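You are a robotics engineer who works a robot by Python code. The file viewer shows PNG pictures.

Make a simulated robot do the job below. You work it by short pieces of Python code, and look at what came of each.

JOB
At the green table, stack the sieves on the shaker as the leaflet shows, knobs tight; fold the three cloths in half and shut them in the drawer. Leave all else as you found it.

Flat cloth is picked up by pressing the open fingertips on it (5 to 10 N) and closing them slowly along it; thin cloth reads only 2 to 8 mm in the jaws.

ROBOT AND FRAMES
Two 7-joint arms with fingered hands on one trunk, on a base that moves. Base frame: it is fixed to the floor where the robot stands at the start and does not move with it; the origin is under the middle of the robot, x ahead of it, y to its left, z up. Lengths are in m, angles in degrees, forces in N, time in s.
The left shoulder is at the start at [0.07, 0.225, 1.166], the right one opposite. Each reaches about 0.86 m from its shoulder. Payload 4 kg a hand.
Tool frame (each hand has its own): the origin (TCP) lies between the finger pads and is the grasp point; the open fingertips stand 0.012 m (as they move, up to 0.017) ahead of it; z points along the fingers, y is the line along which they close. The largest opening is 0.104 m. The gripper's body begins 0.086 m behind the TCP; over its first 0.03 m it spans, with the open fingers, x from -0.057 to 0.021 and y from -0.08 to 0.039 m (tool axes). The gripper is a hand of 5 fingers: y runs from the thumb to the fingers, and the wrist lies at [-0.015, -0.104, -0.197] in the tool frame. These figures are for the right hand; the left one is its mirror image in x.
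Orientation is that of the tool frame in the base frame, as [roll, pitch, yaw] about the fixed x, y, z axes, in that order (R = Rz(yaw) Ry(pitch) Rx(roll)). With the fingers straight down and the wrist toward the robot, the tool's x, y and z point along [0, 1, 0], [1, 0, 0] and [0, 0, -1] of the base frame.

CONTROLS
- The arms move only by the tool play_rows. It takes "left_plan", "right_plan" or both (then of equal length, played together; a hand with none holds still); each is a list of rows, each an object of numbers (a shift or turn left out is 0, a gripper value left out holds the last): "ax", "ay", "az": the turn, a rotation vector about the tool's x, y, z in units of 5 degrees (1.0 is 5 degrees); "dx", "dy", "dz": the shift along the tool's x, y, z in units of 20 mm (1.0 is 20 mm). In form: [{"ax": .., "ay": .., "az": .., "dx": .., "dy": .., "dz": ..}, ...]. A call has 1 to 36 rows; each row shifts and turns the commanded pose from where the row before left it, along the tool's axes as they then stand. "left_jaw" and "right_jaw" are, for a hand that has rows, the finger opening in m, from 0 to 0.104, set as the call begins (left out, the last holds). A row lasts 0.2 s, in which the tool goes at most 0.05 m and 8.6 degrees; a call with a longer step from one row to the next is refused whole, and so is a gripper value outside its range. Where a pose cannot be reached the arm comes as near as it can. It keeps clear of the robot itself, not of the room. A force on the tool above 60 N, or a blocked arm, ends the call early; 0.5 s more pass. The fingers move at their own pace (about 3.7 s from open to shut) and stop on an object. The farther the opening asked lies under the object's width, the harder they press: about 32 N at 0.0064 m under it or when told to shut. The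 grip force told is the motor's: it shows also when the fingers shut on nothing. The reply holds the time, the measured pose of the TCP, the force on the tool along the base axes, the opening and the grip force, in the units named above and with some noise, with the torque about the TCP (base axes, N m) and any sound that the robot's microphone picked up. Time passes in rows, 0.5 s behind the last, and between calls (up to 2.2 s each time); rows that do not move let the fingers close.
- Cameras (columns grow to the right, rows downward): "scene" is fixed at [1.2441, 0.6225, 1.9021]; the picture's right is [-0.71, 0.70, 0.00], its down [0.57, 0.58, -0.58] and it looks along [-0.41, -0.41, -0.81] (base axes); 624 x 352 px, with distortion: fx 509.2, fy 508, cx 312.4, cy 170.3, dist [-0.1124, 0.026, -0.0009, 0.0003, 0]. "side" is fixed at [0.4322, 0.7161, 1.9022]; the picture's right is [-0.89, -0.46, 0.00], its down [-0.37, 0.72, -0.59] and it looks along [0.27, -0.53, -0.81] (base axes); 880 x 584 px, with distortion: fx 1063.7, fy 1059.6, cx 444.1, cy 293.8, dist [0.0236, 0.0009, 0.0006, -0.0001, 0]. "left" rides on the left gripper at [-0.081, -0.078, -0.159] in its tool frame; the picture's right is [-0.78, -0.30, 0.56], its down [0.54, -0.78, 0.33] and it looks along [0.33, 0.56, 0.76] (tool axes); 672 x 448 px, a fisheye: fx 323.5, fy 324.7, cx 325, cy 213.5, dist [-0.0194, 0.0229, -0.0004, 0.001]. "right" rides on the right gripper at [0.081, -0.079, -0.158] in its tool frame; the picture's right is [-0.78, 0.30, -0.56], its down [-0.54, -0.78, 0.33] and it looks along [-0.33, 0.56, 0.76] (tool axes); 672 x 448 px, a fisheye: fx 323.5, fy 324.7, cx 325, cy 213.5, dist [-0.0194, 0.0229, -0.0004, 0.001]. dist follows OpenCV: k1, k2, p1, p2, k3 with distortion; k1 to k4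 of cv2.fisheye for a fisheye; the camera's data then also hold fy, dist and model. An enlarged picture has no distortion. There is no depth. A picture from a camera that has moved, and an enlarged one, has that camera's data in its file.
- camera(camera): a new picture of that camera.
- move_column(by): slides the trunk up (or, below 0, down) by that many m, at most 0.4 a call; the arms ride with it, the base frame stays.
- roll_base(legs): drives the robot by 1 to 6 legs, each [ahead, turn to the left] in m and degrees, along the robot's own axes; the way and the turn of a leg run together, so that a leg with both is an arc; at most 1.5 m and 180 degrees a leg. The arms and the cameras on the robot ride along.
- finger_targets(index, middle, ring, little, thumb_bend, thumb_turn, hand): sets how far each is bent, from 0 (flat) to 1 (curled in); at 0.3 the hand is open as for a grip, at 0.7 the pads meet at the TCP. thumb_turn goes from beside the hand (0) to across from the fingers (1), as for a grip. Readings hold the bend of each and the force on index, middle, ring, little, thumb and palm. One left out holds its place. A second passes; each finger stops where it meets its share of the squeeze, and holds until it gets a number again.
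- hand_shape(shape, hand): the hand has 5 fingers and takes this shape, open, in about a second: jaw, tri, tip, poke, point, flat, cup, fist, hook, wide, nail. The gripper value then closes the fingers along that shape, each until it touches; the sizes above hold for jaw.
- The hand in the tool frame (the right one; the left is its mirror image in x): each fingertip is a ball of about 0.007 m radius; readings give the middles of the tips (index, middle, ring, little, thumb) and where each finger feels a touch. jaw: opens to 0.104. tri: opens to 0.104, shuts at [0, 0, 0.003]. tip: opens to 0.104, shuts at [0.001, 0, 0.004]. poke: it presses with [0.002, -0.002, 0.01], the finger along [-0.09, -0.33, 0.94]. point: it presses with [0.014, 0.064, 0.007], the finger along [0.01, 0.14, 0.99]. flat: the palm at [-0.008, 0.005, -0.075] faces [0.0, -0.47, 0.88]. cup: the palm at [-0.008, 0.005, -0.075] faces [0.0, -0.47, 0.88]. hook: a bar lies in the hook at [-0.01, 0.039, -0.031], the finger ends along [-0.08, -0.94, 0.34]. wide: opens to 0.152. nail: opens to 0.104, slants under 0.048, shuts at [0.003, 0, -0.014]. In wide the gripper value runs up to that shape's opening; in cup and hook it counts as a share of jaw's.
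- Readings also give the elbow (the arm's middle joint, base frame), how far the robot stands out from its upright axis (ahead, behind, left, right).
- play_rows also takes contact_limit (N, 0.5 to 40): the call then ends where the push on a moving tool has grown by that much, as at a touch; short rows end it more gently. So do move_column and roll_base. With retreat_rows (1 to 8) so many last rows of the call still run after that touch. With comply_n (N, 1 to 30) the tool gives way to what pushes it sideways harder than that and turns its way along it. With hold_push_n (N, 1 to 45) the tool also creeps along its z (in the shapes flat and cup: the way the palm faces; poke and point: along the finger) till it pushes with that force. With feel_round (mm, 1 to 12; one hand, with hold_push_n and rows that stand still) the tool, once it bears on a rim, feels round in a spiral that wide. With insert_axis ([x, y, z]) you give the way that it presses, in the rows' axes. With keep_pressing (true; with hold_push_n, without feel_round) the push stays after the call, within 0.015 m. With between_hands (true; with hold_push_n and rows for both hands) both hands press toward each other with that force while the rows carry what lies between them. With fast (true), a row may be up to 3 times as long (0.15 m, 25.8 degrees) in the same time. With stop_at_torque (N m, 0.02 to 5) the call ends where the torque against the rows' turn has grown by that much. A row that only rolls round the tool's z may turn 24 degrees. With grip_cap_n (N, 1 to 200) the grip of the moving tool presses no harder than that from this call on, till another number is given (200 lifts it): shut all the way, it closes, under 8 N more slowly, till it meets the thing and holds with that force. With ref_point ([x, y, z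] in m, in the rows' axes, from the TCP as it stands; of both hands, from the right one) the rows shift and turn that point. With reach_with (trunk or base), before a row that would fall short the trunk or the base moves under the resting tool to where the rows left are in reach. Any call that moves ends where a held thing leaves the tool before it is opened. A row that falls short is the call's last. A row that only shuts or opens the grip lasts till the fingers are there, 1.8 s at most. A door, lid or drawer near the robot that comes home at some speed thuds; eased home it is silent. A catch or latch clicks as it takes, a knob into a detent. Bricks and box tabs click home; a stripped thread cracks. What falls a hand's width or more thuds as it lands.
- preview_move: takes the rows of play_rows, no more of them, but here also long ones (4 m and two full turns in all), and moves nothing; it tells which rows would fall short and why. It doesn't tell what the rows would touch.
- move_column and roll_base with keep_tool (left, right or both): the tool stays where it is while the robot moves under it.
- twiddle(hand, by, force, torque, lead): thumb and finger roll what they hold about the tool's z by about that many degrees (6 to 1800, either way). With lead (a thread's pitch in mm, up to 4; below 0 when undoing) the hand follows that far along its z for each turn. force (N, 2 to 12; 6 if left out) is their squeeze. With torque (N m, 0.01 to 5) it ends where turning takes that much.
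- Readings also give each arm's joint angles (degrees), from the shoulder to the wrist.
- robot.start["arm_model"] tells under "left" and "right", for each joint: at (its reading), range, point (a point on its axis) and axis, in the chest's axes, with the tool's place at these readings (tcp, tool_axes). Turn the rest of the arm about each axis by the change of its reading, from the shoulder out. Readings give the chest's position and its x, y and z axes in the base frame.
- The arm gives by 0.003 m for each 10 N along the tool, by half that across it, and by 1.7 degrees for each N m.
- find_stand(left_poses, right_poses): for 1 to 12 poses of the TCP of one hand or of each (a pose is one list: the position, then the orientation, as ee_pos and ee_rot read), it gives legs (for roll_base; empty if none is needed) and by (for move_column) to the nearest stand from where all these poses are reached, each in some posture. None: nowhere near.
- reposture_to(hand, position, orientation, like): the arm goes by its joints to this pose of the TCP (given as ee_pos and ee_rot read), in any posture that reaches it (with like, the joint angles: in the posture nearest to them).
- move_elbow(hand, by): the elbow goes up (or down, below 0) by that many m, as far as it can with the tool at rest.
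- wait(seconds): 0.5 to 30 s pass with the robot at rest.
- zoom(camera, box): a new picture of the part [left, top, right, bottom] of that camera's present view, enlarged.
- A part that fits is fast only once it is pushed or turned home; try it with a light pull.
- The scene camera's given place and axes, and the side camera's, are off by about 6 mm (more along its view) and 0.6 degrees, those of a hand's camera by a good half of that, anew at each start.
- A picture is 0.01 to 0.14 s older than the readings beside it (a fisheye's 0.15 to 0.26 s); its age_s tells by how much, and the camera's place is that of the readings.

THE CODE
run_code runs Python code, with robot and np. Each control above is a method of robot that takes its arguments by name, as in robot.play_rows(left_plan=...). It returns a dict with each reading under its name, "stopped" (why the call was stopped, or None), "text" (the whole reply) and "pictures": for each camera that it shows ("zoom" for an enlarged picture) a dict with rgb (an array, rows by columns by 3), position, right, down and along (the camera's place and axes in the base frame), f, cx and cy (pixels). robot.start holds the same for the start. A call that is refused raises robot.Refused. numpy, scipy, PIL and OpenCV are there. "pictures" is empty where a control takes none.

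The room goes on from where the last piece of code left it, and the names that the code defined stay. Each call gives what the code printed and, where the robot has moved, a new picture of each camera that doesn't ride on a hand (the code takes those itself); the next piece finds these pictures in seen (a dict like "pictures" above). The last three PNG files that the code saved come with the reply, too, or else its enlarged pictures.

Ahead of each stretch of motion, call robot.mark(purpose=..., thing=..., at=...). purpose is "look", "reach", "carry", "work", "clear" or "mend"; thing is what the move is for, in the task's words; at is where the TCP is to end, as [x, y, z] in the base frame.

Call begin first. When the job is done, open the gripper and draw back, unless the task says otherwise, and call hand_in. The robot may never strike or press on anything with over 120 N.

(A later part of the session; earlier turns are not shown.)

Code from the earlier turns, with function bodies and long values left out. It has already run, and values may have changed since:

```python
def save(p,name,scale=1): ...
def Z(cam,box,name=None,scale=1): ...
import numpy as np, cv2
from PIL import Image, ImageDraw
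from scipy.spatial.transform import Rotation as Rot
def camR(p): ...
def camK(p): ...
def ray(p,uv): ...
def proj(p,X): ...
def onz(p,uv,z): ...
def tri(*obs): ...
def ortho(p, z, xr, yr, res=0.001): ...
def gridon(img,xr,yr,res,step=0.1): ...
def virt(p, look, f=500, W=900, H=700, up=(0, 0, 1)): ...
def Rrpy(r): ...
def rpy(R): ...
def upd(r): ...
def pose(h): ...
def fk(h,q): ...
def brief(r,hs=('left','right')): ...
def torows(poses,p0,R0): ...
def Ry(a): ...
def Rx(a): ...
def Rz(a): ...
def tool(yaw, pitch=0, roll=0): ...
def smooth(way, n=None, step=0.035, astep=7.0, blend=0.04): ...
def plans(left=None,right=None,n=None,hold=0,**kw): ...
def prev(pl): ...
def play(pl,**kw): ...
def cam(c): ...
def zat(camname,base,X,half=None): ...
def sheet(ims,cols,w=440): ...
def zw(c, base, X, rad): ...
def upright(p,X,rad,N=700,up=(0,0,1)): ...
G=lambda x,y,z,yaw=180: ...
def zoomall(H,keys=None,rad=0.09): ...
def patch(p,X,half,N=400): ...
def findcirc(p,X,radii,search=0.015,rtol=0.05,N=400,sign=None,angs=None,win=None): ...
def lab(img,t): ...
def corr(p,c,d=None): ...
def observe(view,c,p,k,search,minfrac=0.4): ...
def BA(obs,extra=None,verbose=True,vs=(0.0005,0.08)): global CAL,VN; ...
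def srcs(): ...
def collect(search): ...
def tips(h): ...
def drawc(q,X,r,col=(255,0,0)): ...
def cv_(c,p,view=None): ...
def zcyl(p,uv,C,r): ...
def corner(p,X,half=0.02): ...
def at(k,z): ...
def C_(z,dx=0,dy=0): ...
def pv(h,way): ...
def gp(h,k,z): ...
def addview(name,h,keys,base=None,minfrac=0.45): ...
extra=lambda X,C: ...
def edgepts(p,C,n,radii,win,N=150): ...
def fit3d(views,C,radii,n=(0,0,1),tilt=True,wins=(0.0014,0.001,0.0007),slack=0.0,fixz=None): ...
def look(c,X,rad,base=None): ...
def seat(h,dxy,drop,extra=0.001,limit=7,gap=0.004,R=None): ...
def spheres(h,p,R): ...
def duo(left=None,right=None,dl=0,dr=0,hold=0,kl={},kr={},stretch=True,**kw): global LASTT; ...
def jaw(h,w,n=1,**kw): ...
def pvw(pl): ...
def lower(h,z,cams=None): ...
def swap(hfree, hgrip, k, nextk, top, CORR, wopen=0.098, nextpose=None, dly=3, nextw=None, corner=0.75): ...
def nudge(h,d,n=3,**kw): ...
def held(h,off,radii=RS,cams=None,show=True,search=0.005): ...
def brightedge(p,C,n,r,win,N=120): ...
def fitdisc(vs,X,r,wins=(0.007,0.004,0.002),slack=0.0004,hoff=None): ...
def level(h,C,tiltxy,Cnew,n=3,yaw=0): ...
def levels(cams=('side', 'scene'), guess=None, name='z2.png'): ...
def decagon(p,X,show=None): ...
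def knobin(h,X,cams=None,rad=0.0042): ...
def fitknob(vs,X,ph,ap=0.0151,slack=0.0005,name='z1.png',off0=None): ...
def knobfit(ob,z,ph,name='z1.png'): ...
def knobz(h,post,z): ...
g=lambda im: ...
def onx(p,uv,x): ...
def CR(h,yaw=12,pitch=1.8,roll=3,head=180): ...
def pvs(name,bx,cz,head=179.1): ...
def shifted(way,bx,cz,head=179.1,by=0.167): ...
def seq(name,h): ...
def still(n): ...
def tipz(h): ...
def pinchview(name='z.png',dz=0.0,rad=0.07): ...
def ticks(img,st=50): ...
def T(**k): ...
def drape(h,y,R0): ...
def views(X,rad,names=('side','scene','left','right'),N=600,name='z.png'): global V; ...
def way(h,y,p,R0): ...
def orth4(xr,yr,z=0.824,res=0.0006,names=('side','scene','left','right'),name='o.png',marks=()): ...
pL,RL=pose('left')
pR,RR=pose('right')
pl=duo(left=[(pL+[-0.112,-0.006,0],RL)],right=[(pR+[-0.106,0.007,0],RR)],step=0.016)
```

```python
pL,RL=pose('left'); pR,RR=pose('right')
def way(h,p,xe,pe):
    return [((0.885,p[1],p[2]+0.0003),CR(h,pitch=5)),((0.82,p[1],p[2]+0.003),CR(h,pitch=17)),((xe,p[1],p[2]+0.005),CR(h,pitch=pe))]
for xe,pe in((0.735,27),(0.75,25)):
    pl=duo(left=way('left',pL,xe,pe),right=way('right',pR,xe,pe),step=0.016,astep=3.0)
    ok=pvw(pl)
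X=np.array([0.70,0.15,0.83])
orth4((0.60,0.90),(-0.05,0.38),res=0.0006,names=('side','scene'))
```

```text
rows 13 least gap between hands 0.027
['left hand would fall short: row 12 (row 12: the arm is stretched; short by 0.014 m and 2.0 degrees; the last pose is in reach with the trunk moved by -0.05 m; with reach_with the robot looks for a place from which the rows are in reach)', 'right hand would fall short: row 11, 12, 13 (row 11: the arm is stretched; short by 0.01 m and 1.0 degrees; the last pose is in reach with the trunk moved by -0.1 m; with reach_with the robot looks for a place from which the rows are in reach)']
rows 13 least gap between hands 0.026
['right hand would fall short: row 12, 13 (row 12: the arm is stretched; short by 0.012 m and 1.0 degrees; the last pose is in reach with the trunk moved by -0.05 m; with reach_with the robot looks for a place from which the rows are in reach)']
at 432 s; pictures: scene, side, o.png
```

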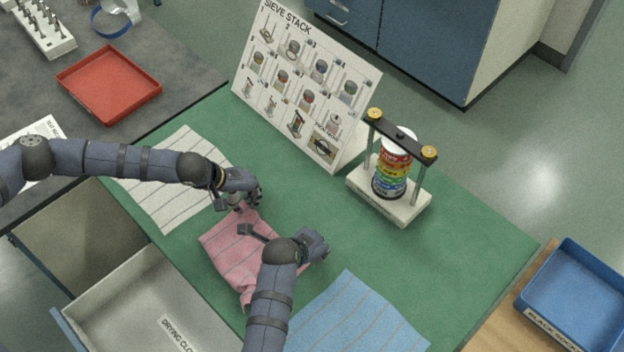

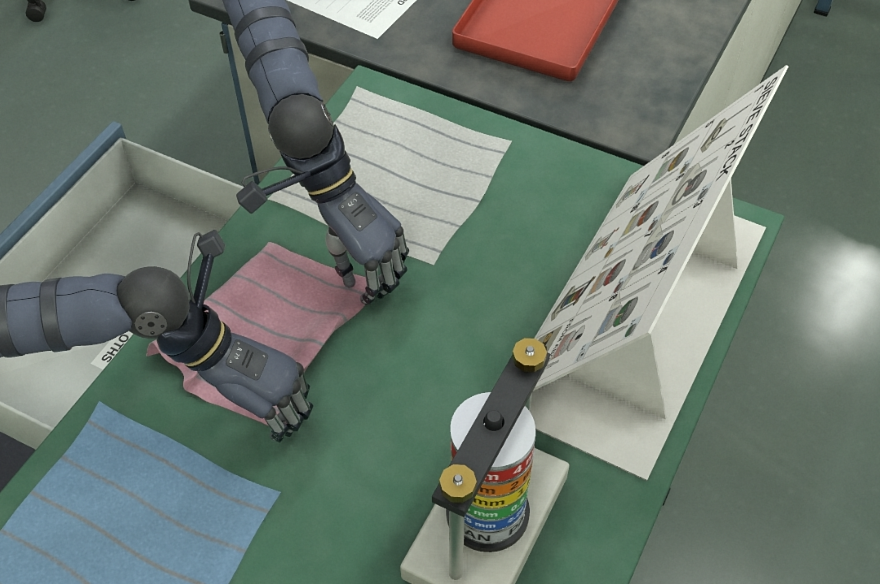

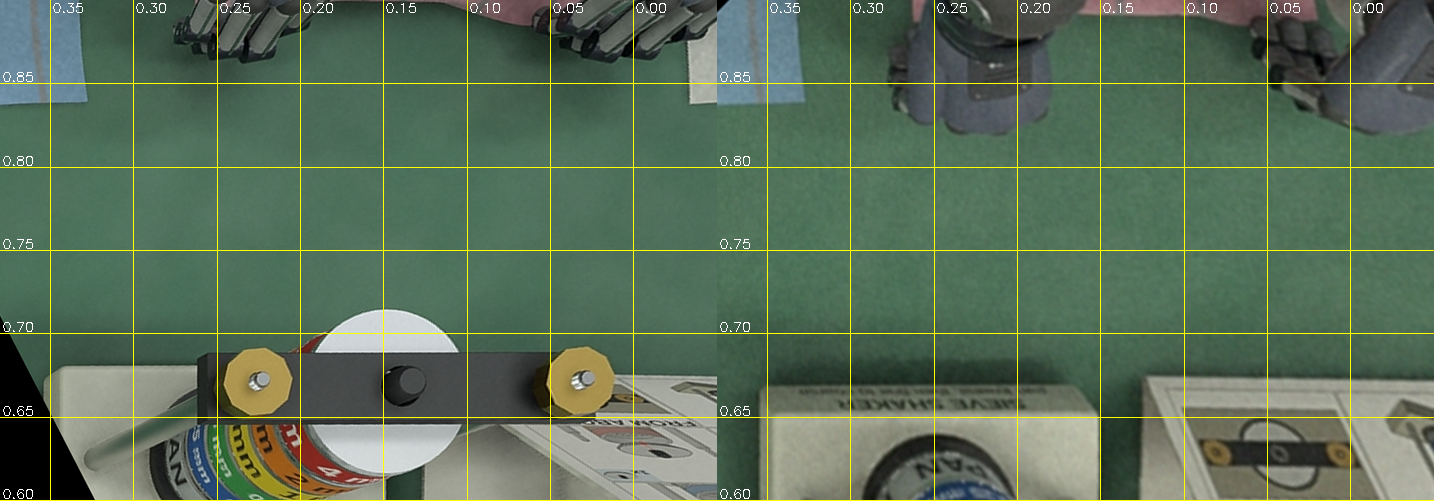

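```python
def way(h,p,xe,pe):
    return [((0.890,p[1],p[2]+0.0003),CR(h,pitch=5)),((0.835,p[1],p[2]+0.002),CR(h,pitch=14)),((xe,p[1],p[2]+0.004),CR(h,pitch=pe))]
pl=duo(left=way('left',pL,0.775,22),right=way('right',pR,0.775,22),step=0.016,astep=3.0)
assert pvw(pl)
robot.mark(purpose='mend',thing='pink cloth',at=[0.775,0.24,0.837])
r=play(pl,hold_push_n=5)
orth4((0.72,1.10),(-0.02,0.32),res=0.0006,names=('side','scene'))
```

```text
rows 11 least gap between hands 0.026
['every row is in reach']
t 434.8 stopped None base [1.5698, 0.1702, 179.2] chest [1.5747, 0.1688, 1.2343]
  left [0.7739, 0.045, 0.8402] [158.3, 2.9, -101.8] F [-0.1, -0.2, -0.3] T [-0.14, 0.09, -0.08] w 0.0133 g 0.0 jaw ff [0.1, 0.0, 0.1, 0.1, 0.0, 0.0] q [63.6, 14.5, -81.7, 36.8, 36.0, -15.2, 45.1] el [1.208, -0.114, 1.092]
  right [0.7731, 0.2419, 0.8375] [158.6, -2.9, -78.5] F [3.4, 1.2, 2.3] T [-0.06, 0.22, 0.21] w 0.015 g 0.1 jaw ff [0.0, 0.0, 0.0, 0.1, 3.1, 0.1] q [59.8, 0.1, -57.0, 24.0, 29.9, -16.9, 25.0] el [1.217, 0.384, 1.078]
  > right_touch: [-, -, -, -, [0.0041, -0.0179, 0.0127]]
  > left joints allow a turn about the tool's z of: [0.0, -60.0]
  > right joints allow a turn about the tool's z of: [0.0, 0.0]
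at 435 s; pictures: scene, side, o.png
```

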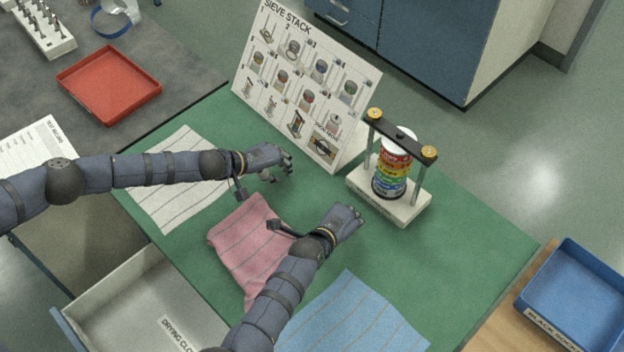

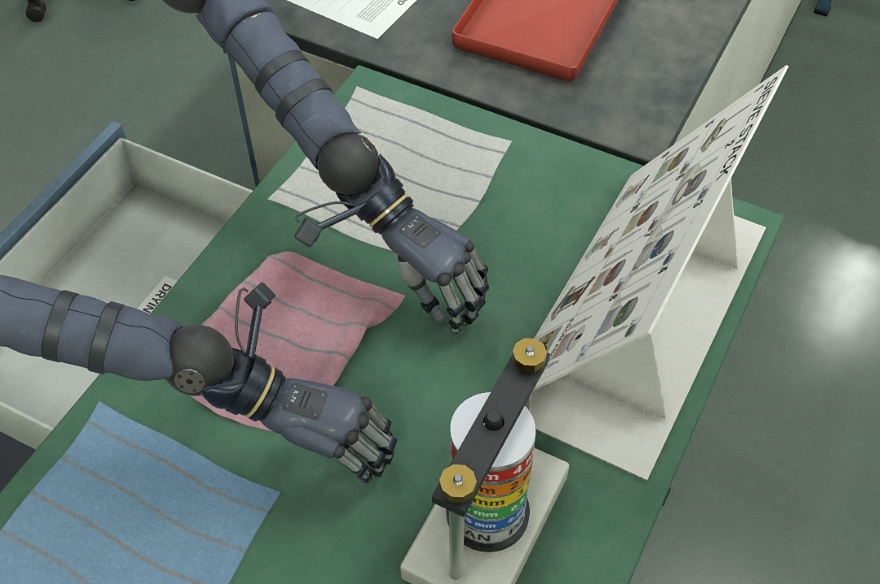

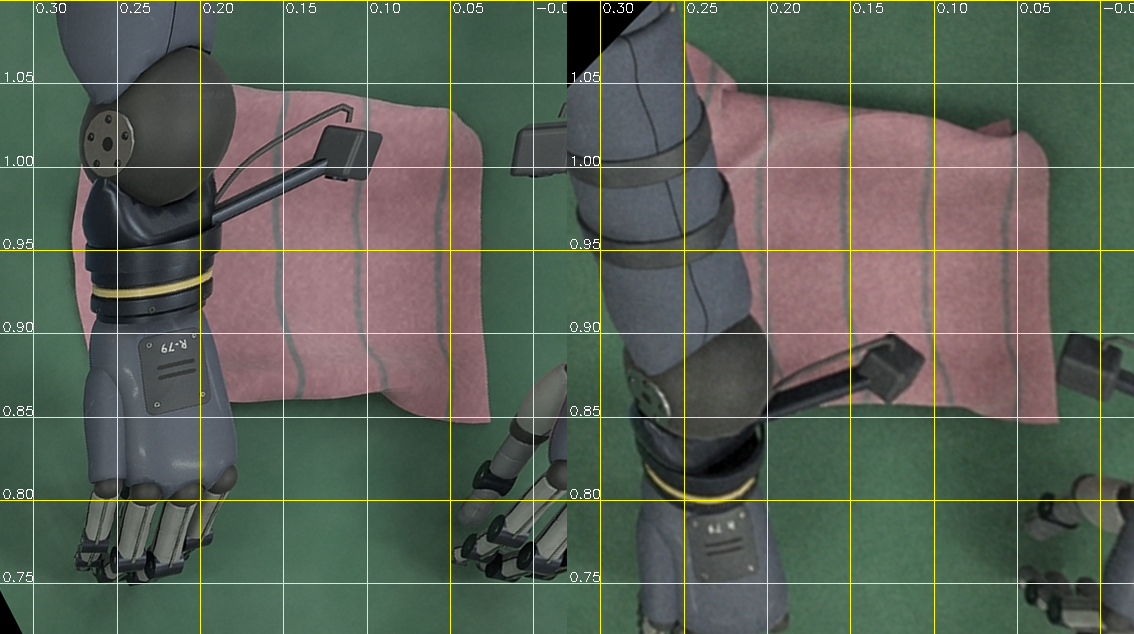

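```python
pL,RL=pose('left'); pR,RR=pose('right')
robot.mark(purpose='mend',thing='pink cloth',at=[0.858,0.245,0.838])
def way(p,y,R0): return [((0.79,p[1],0.856),R0),((0.850,y,0.856),R0),((0.857,y,0.840),R0)]
pl=duo(left=way(pL,0.050,RL),right=way(pR,0.243,RR),step=0.02,blend=0.012)
r=play(pl)
r=play(still(4),hold_push_n=6)
print(tipz('left'),tipz('right'),sep='\n')
a=cam('left'); b=cam('right'); Image.fromarray(np.hstack([a['rgb'],b['rgb']])).save('h.png')
```

```text
rows 6 least gap between hands 0.043
t 436.3 stopped None base [1.5698, 0.1702, 179.2] chest [1.5738, 0.169, 1.2344]
  left [0.8567, 0.0497, 0.8392] [158.3, 3.0, -101.8] F [-1.1, 0.2, -0.9] T [-0.12, -0.04, -0.04] w 0.0133 g 0.0 jaw ff [0.0, 0.0, 0.1, 0.0, 0.0, 0.0] q [51.4, 28.1, -70.0, 70.6, 11.5, -32.0, 60.2] el [1.26, -0.19, 1.053]
  right [0.8572, 0.2432, 0.8381] [158.6, -2.9, -78.5] F [0.0, 0.4, 1.4] T [-0.07, -0.11, 0.15] w 0.0149 g 0.0 jaw ff [0.1, 0.0, 0.0, 0.0, 0.0, 0.0] q [43.8, 15.2, -53.2, 66.2, 8.0, -36.2, 44.3] el [1.277, 0.47, 1.01]
  > left joints allow a turn about the tool's z of: [80.0, -110.0]
  > right joints allow a turn about the tool's z of: [90.0, -20.0]
t 437.2 stopped None base [1.5699, 0.1702, 179.2] chest [1.5766, 0.1689, 1.2345]
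  left [0.8573, 0.0506, 0.8382] [158.3, 3.0, -101.9] F [2.1, -2.7, 5.2] T [-0.1, -0.21, -0.22] w 0.0139 g 0.1 jaw ff [0.1, 0.0, 0.0, 0.1, 0.0, 0.0] q [51.4, 27.7, -70.0, 69.7, 11.6, -31.5, 60.0] el [1.259, -0.188, 1.052]
  right [0.8576, 0.2431, 0.8378] [158.5, -2.9, -78.5] F [2.8, 0.8, 5.7] T [-0.09, -0.15, 0.11] w 0.0147 g 0.0 jaw ff [0.0, 0.1, 0.0, 0.0, 0.1, 0.0] q [44.0, 15.0, -53.3, 65.4, 8.2, -35.7, 44.1] el [1.276, 0.469, 1.011]
  > left_mean force: [1.0, -1.87, 3.56]
  > right_mean force: [0.96, 0.31, 3.01]
  > left joints allow a turn about the tool's z of: [80.0, -110.0]
  > right joints allow a turn about the tool's z of: [90.0, -20.0]
[[0.8442 0.0592 0.8396]
 [0.8406 0.0427 0.8388]
 [0.8375 0.0277 0.8421]
 [0.8372 0.0104 0.8532]
 [0.8701 0.0479 0.8302]]
[[0.845  0.2342 0.8402]
 [0.8403 0.2507 0.8389]
 [0.8398 0.2688 0.8423]
 [0.8384 0.282  0.8545]
 [0.8702 0.2455 0.8295]]
at 437 s; pictures: scene, side, h.png
```

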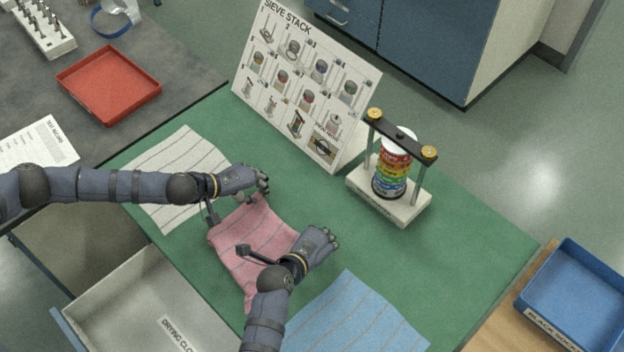

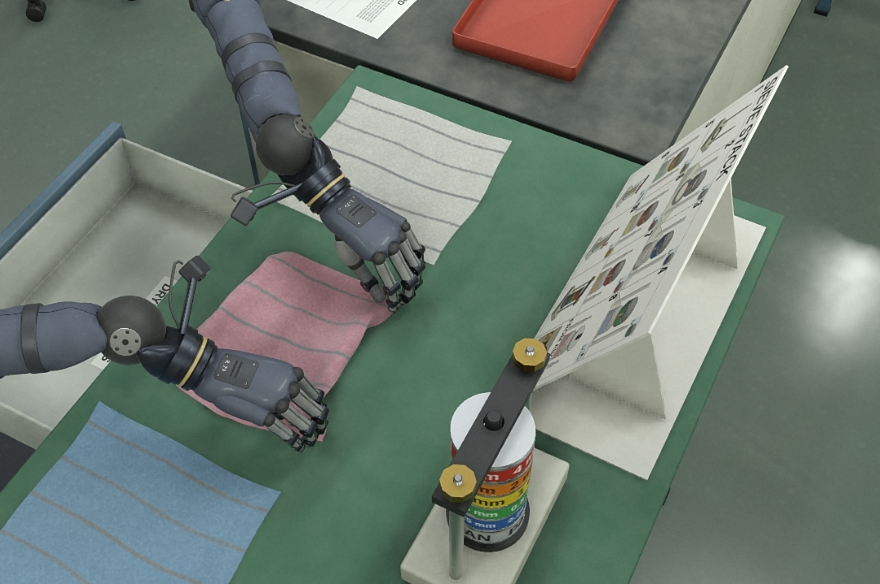

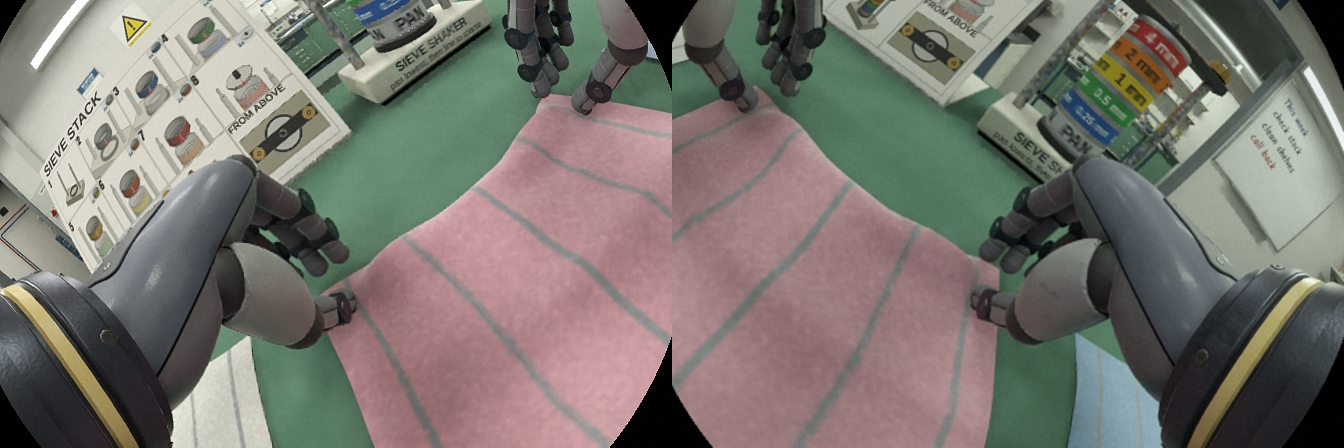

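```python
pL,RL=pose('left'); pR,RR=pose('right')
robot.mark(purpose='mend',thing='pink cloth',at=[0.777,0.248,0.838])
pl=duo(left=[(pL+[-0.081,-0.002,-0.001],RL)],right=[(pR+[-0.081,0.006,-0.001],RR)],step=0.012)
r=play(pl,hold_push_n=7)
orth4((0.72,1.10),(-0.02,0.32),res=0.0006,names=('side','scene'))
```

```text
rows 8 least gap between hands 0.044
t 439.3 stopped None base [1.5697, 0.1702, 179.2] chest [1.574, 0.1694, 1.2343]
  left [0.7761, 0.0476, 0.839] [158.4, 2.9, -101.8] F [0.8, -1.3, 0.8] T [0.0, -0.03, -0.1] w 0.0135 g 0.1 jaw ff [0.0, 0.0, 0.1, 0.1, 0.0, 0.0] q [62.4, 14.7, -78.7, 38.1, 33.8, -16.4, 44.6] el [1.21, -0.115, 1.088]
  right [0.7772, 0.2509, 0.8397] [158.6, -2.9, -78.5] F [1.2, -0.3, -1.1] T [0.1, 0.16, -0.01] w 0.0158 g 0.0 jaw ff [0.0, 0.0, 0.1, 0.0, 0.0, 0.0] q [58.2, 3.6, -57.5, 30.7, 26.9, -19.7, 28.9] el [1.221, 0.403, 1.07]
  > left joints allow a turn about the tool's z of: [0.0, -60.0]
  > right joints allow a turn about the tool's z of: [40.0, 0.0]
at 439 s; pictures: scene, side, o.png
```

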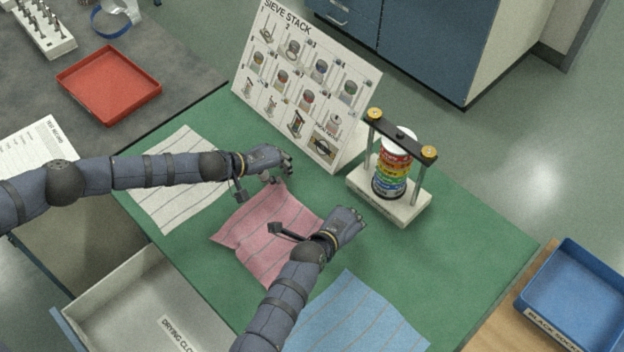

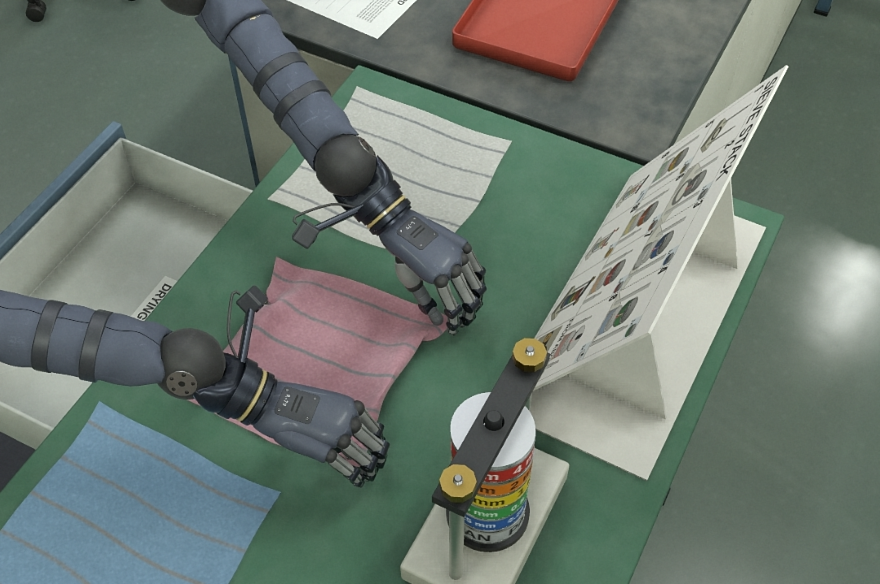

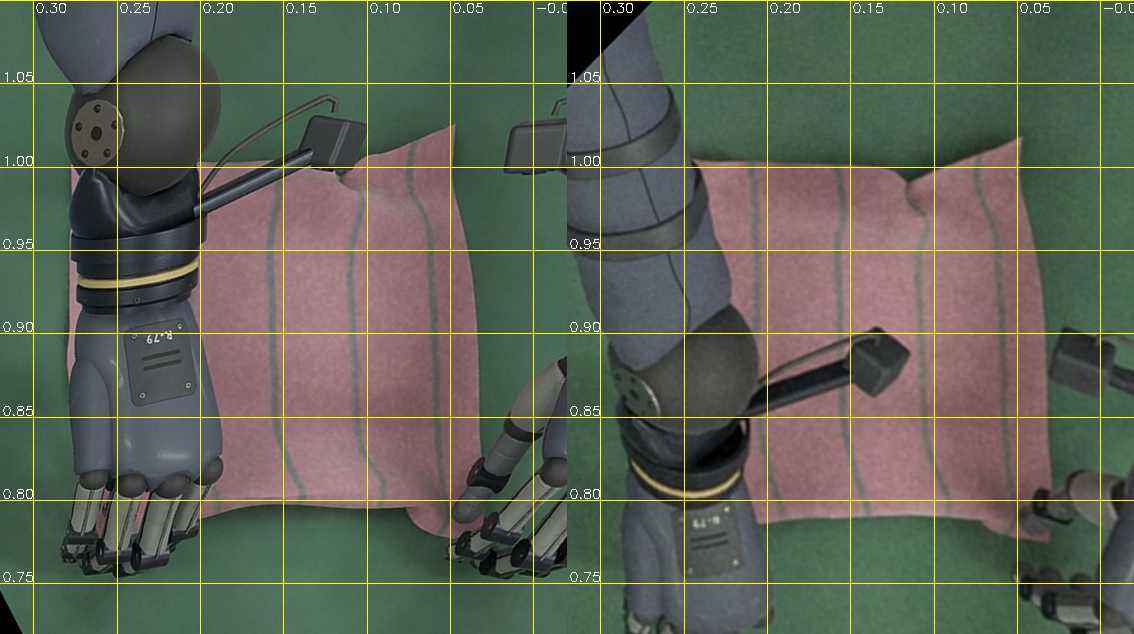

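```python
pL,RL=pose('left'); pR,RR=pose('right')
robot.mark(purpose='reach',thing='pink cloth',at=[0.90,0.252,0.86])
pl=duo(left=[(pL+[0.004,0,0.035],RL),((0.897,0.066,0.868),CR('left',pitch=0.5))],right=[(pR+[0.004,0,0.035],RR),((0.90,0.252,0.868),CR('right',pitch=0.5))],step=0.022,blend=0.02)
r=play(pl,left_jaw=0.06,right_jaw=0.06)
orth4((0.74,1.08),(0.0,0.33),res=0.0006,marks=list(tipz('left'))+list(tipz('right')))
```

```text
rows 8 least gap between hands 0.021
t 441.4 stopped None base [1.5698, 0.1702, 179.2] chest [1.5739, 0.1693, 1.2339]
  left [0.897, 0.0661, 0.8679] [179.4, 3.2, -101.8] F [0.0, -1.2, 0.4] T [-0.05, 0.04, -0.04] w 0.0613 g 0.0 jaw ff [0.0, 0.1, 0.0, 0.0, 0.0, 0.0] q [65.6, 27.9, -80.2, 73.3, 46.7, -50.5, 44.8] el [1.223, -0.188, 1.113]
  right [0.8996, 0.252, 0.8668] [179.3, -3.3, -77.7] F [-0.7, -1.6, 0.1] T [0.13, -0.13, 0.05] w 0.0597 g 0.1 jaw ff [0.0, 0.1, 0.0, 0.0, 0.1, 0.1] q [53.7, 18.5, -58.0, 70.6, 35.1, -59.3, 32.9] el [1.246, 0.488, 1.054]
  > left joints allow a turn about the tool's z of: [70.0, -90.0]
  > right joints allow a turn about the tool's z of: [90.0, -70.0]
at 441 s; pictures: scene, side, o.png
```

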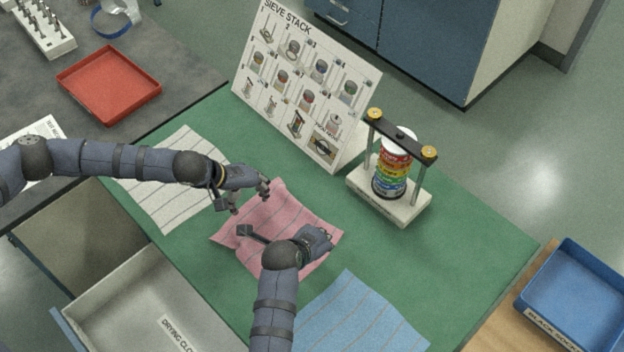

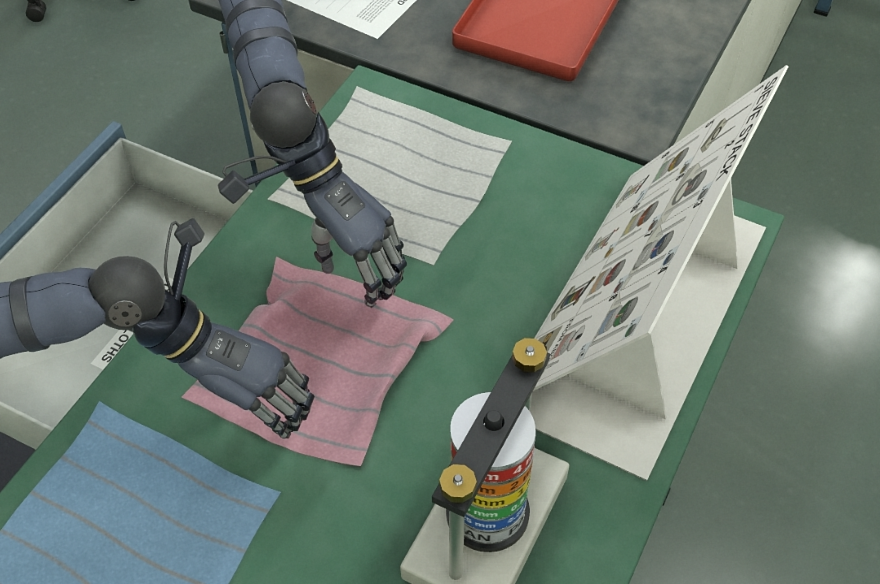

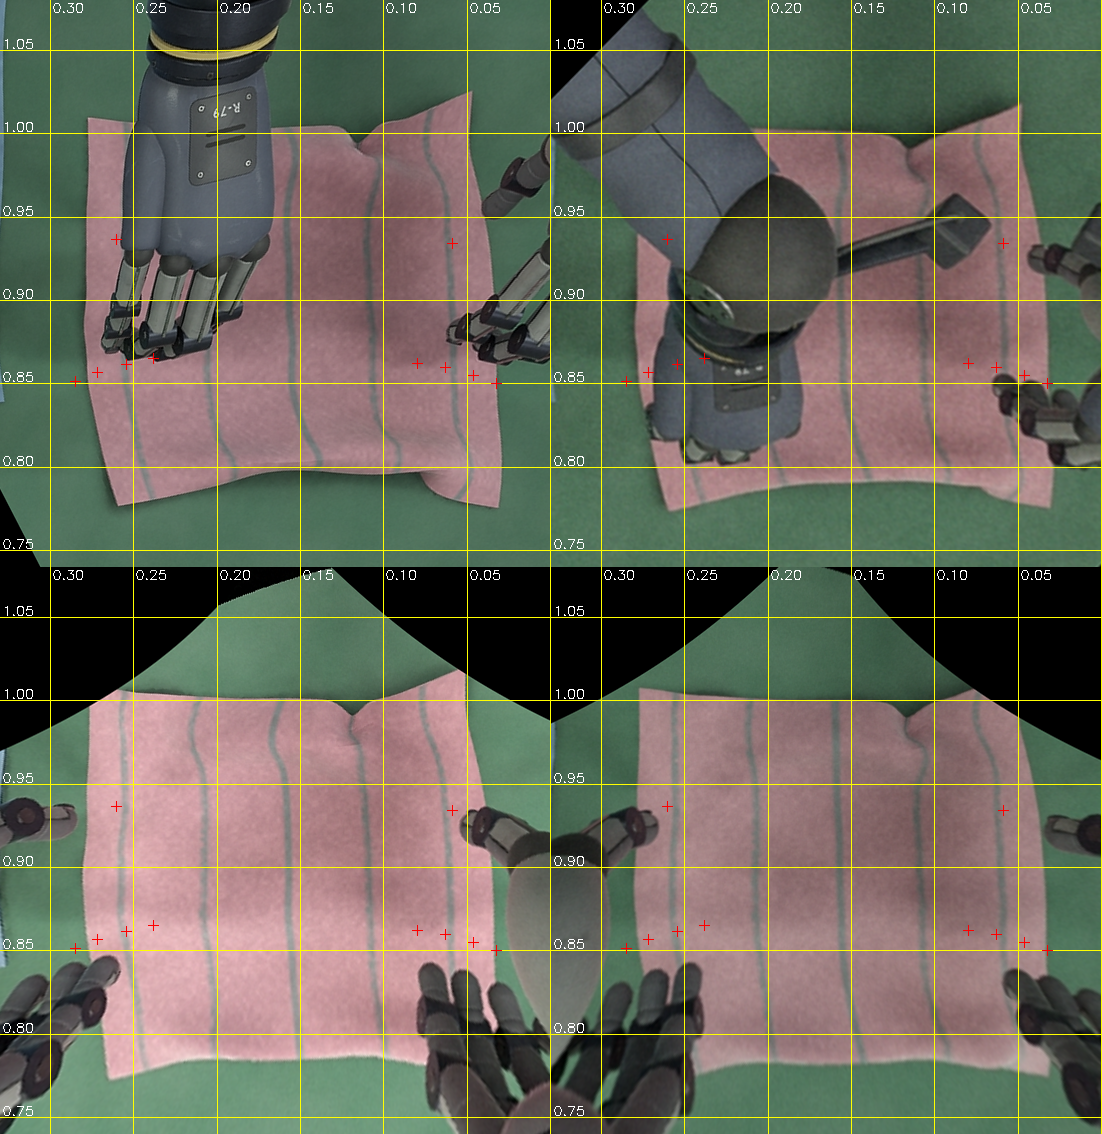

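```python
def press(L,R_,pitch=0.5,yaws=(12,12),F=9):
    pl=duo(left=[((L[0],L[1],0.838),CR('left',yaws[0],pitch=pitch))],right=[((R_[0],R_[1],0.838),CR('right',yaws[1],pitch=pitch))],step=0.012)
    play(pl)
    rows=[dict(dz=0.2)]+[dict(dx=0.0)]*4
    r=play({'left_plan':rows,'right_plan':rows},hold_push_n=F)
    print(tipz('left'),tipz('right'),sep='\n')
robot.mark(purpose='reach',thing='pink cloth',at=[0.899,0.248,0.832])
press((0.898,0.067),(0.899,0.249))
pinchview()
```

```text
rows 4 least gap between hands 0.017
t 442.6 stopped None base [1.5698, 0.1702, 179.2] chest [1.5738, 0.1689, 1.2352]
  left [0.8976, 0.0677, 0.8383] [179.4, 3.2, -102.4] F [-0.4, -1.2, 0.6] T [0.02, -0.04, -0.1] w 0.0613 g 0.1 jaw ff [0.0, 0.0, 0.0, 0.1, 0.1, 0.0] q [63.5, 26.4, -81.5, 69.7, 45.7, -46.6, 44.5] el [1.225, -0.18, 1.102]
  right [0.8991, 0.2486, 0.8388] [179.6, -3.0, -78.2] F [-0.7, -1.8, 1.1] T [0.32, -0.14, 0.08] w 0.0597 g 0.1 jaw ff [0.0, 0.0, 0.1, 0.1, 0.0, 0.1] q [52.1, 16.6, -58.7, 66.5, 33.3, -56.1, 32.9] el [1.249, 0.477, 1.046]
  > left joints allow a turn about the tool's z of: [70.0, -90.0]
  > right joints allow a turn about the tool's z of: [80.0, -60.0]
t 443.8 stopped None base [1.5698, 0.1702, 179.2] chest [1.5762, 0.169, 1.2351]
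  left [0.8978, 0.0672, 0.8328] [179.3, 2.9, -102.3] F [-1.8, -4.0, 8.1] T [0.13, -0.19, -0.3] w 0.0613 g 0.0 jaw ff [0.0, 0.1, 0.1, 0.0, 0.0, 0.1] q [63.0, 25.7, -81.6, 68.4, 45.1, -46.1, 44.4] el [1.225, -0.176, 1.099]
  right [0.8988, 0.2482, 0.8321] [179.3, -2.9, -78.2] F [-0.6, -0.5, 8.6] T [0.39, -0.27, 0.02] w 0.06 g 0.1 jaw ff [0.0, 0.1, 0.0, 0.1, 0.0, 0.1] q [51.7, 16.0, -58.7, 65.0, 32.8, -54.8, 32.6] el [1.25, 0.473, 1.044]
  > left_mean force: [-1.96, -3.55, 7.52]
  > right_mean force: [-0.83, -0.69, 6.76]
  > left joints allow a turn about the tool's z of: [70.0, -90.0]
  > right joints allow a turn about the tool's z of: [80.0, -60.0]
[[0.8631 0.0807 0.8298]
 [0.86   0.0641 0.8292]
 [0.8552 0.0476 0.8321]
 [0.8502 0.0338 0.8431]
 [0.9363 0.0584 0.8284]]
[[0.8641 0.2346 0.829 ]
 [0.8603 0.2507 0.8279]
 [0.8558 0.2681 0.8309]
 [0.8506 0.2812 0.8422]
 [0.9371 0.2557 0.8284]]
at 444 s; pictures: scene, side, z.png
```

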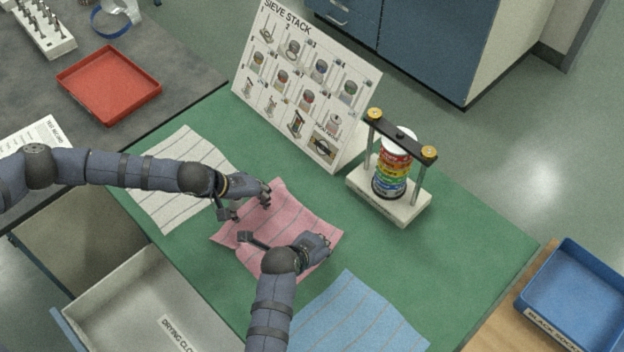

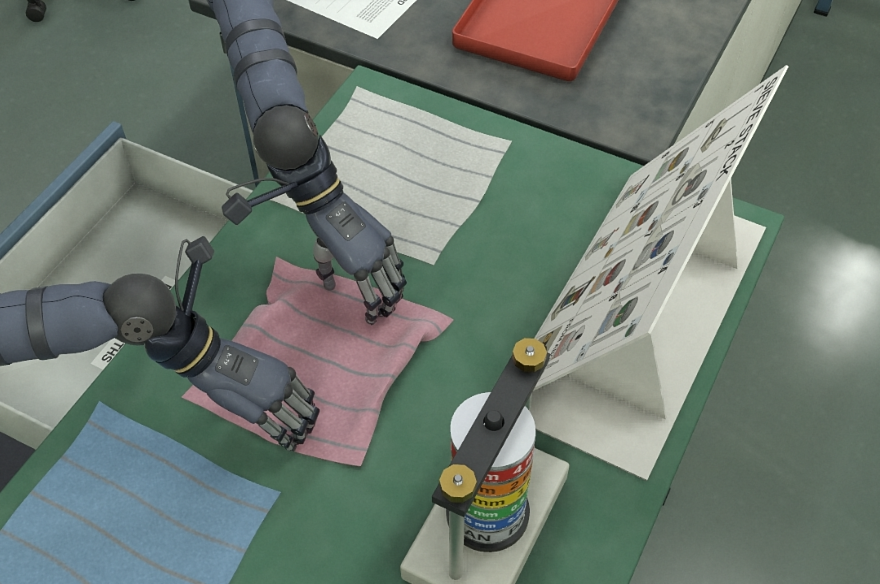

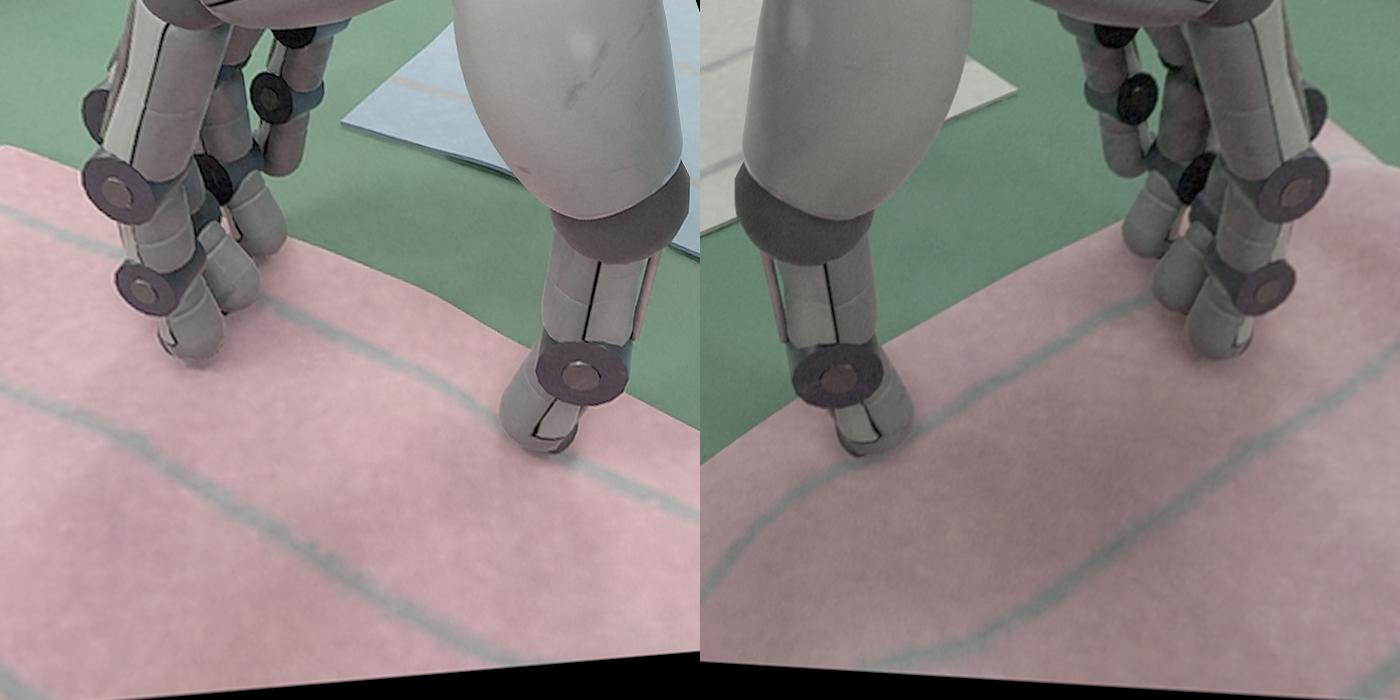

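```python
def tiltrow(h,dp):
    p,R=pose(h); a=R.T@(R[:,0]*0+np.array([R[0,0],R[1,0],0])); 
    # dp<0 lowers the fingers
    return dict(ax=dp/5*(-1))
p,R=pose('left'); test=R@Rot.from_rotvec([np.radians(0.6),0,0]).as_matrix(); print('finger dz',((test-R)@np.array([0,0.04,0]))[2])
robot.mark(purpose='work',thing='pink cloth',at=[0.899,0.248,0.831])
sg=1 if ((test-R)@np.array([0,0.04,0]))[2]<0 else -1
r=play({'left_plan':[dict(ax=sg*0.6/5)]+[dict(dx=0.0)]*4,'right_plan':[dict(ax=sg*0.15/5)]+[dict(dx=0.0)]*4},hold_push_n=9,left_jaw=0.0,right_jaw=0.0)
print(tipz('left'),tipz('right'),sep='\n')
pinchview()
a=cam('left'); b=cam('right'); Image.fromarray(np.hstack([a['rgb'],b['rgb']])).save('h.png')
```

```text
finger dz -0.00041833047988925747
t 445.3 stopped None base [1.5698, 0.1702, 179.2] chest [1.5764, 0.169, 1.2351]
  left [0.8981, 0.0675, 0.833] [179.4, 3.0, -102.2] F [-0.4, -1.6, 10.1] T [-0.11, -0.28, -0.18] w 0.0415 g 0.1 jaw ff [0.1, 0.0, 0.0, 0.1, 0.0, 0.0] q [63.0, 25.7, -81.5, 68.3, 45.3, -46.2, 44.2] el [1.225, -0.176, 1.099]
  right [0.8986, 0.2479, 0.8327] [179.3, -2.9, -78.2] F [-2.1, -1.5, 7.6] T [0.42, -0.2, -0.01] w 0.0475 g 0.1 jaw ff [0.0, 0.1, 0.0, 0.0, 0.1, 0.1] q [51.7, 15.9, -58.7, 65.0, 32.9, -54.8, 32.6] el [1.25, 0.473, 1.044]
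  > left_mean force: [-1.8, -1.6, 8.69]
  > right_mean force: [-1.68, -1.22, 8.43]
  > left joints allow a turn about the tool's z of: [60.0, -90.0]
  > right joints allow a turn about the tool's z of: [80.0, -60.0]
[[0.8844 0.0767 0.8299]
 [0.8604 0.0644 0.8293]
 [0.8748 0.0456 0.8312]
 [0.8681 0.0295 0.8434]
 [0.9315 0.0595 0.8299]]
[[0.8844 0.2391 0.8294]
 [0.8609 0.2508 0.8285]
 [0.8757 0.2719 0.8311]
 [0.8688 0.2847 0.8424]
 [0.9356 0.2557 0.8298]]
at 445 s; pictures: scene, side, z.png, h.png
```

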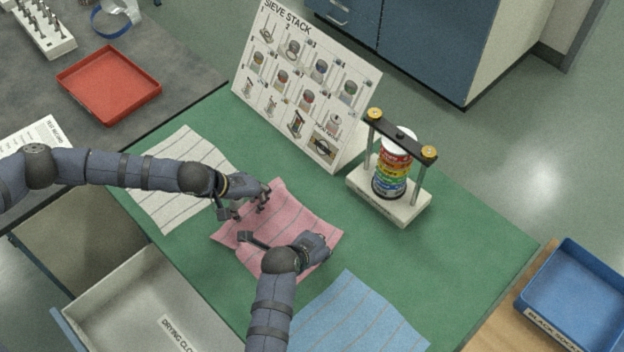

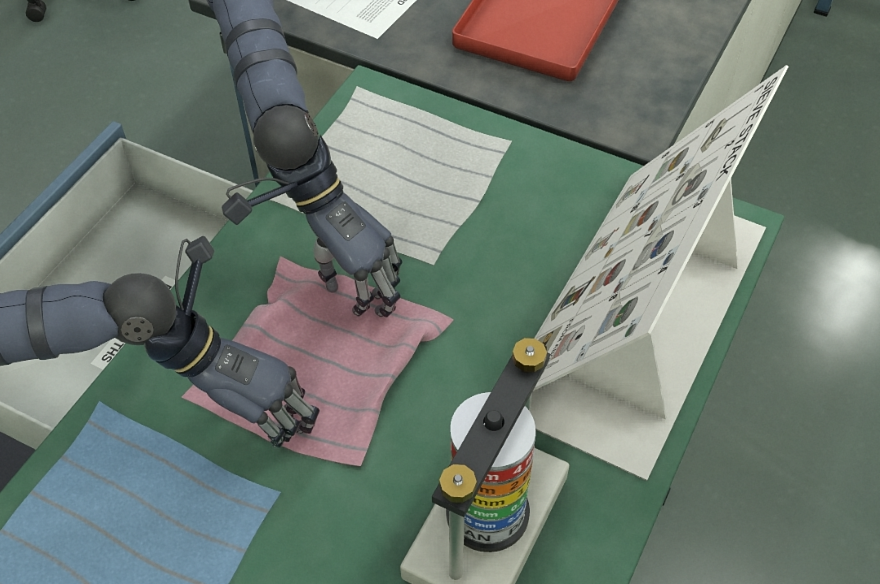

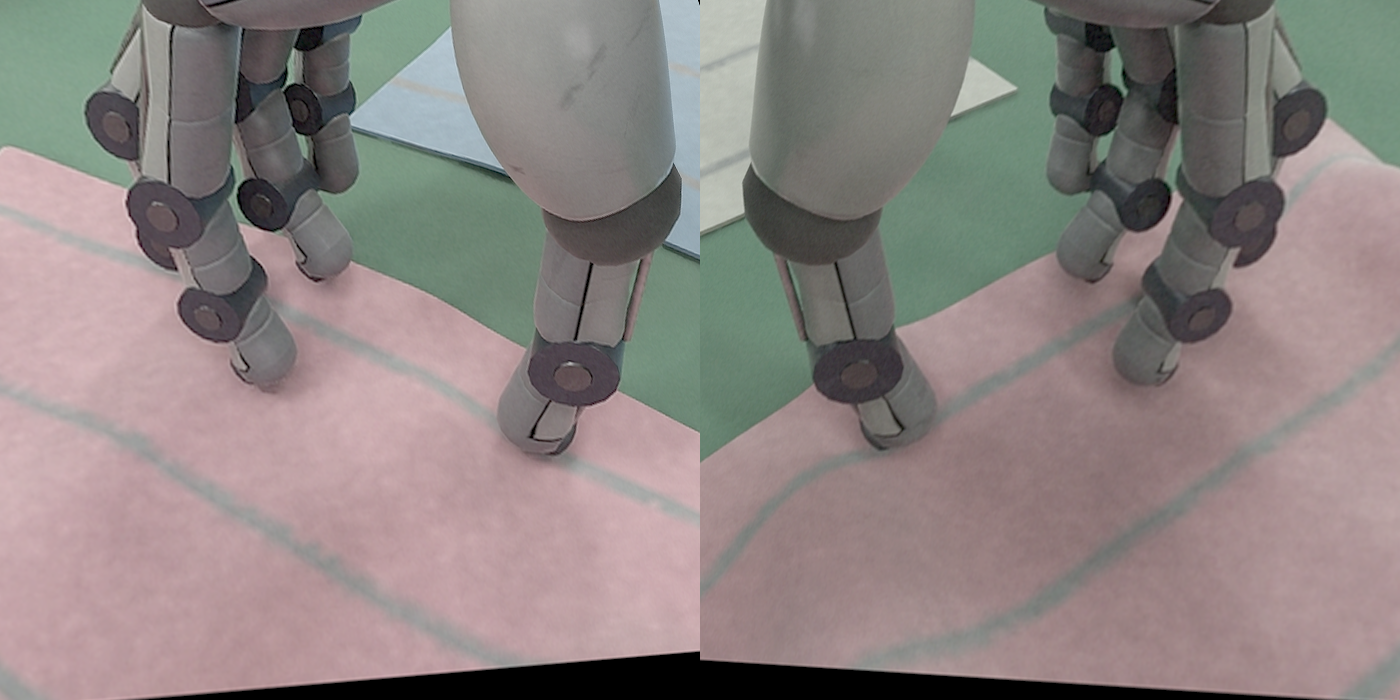

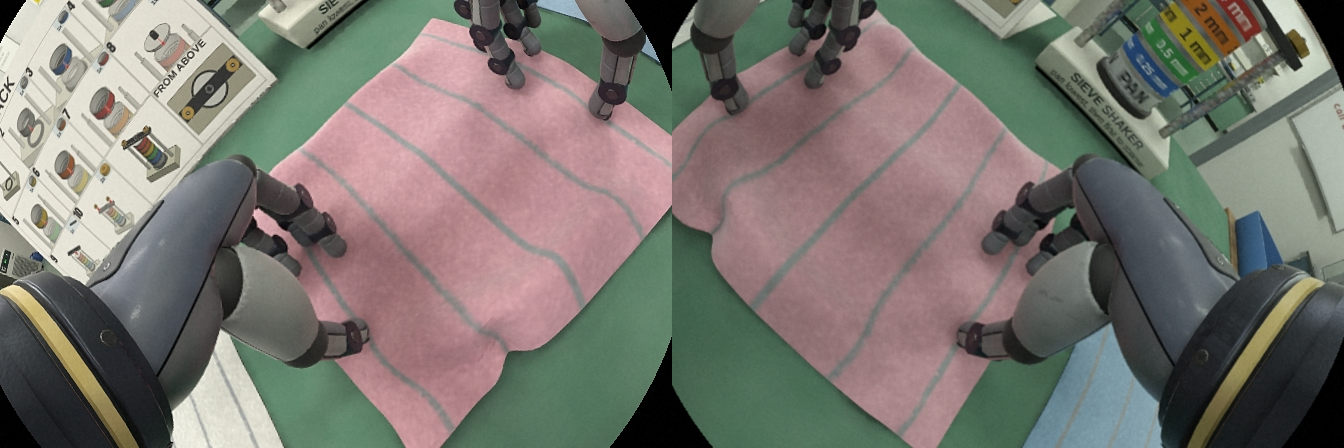

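```python
r=robot.camera(camera='left'); print(r['text'][:1500]); upd(r)
pinchview()
a=cam('left'); b=cam('right'); Image.fromarray(np.hstack([a['rgb'],b['rgb']])).save('h.png')
```

```text
taken
at 445 s; pictures: z.png, h.png
```

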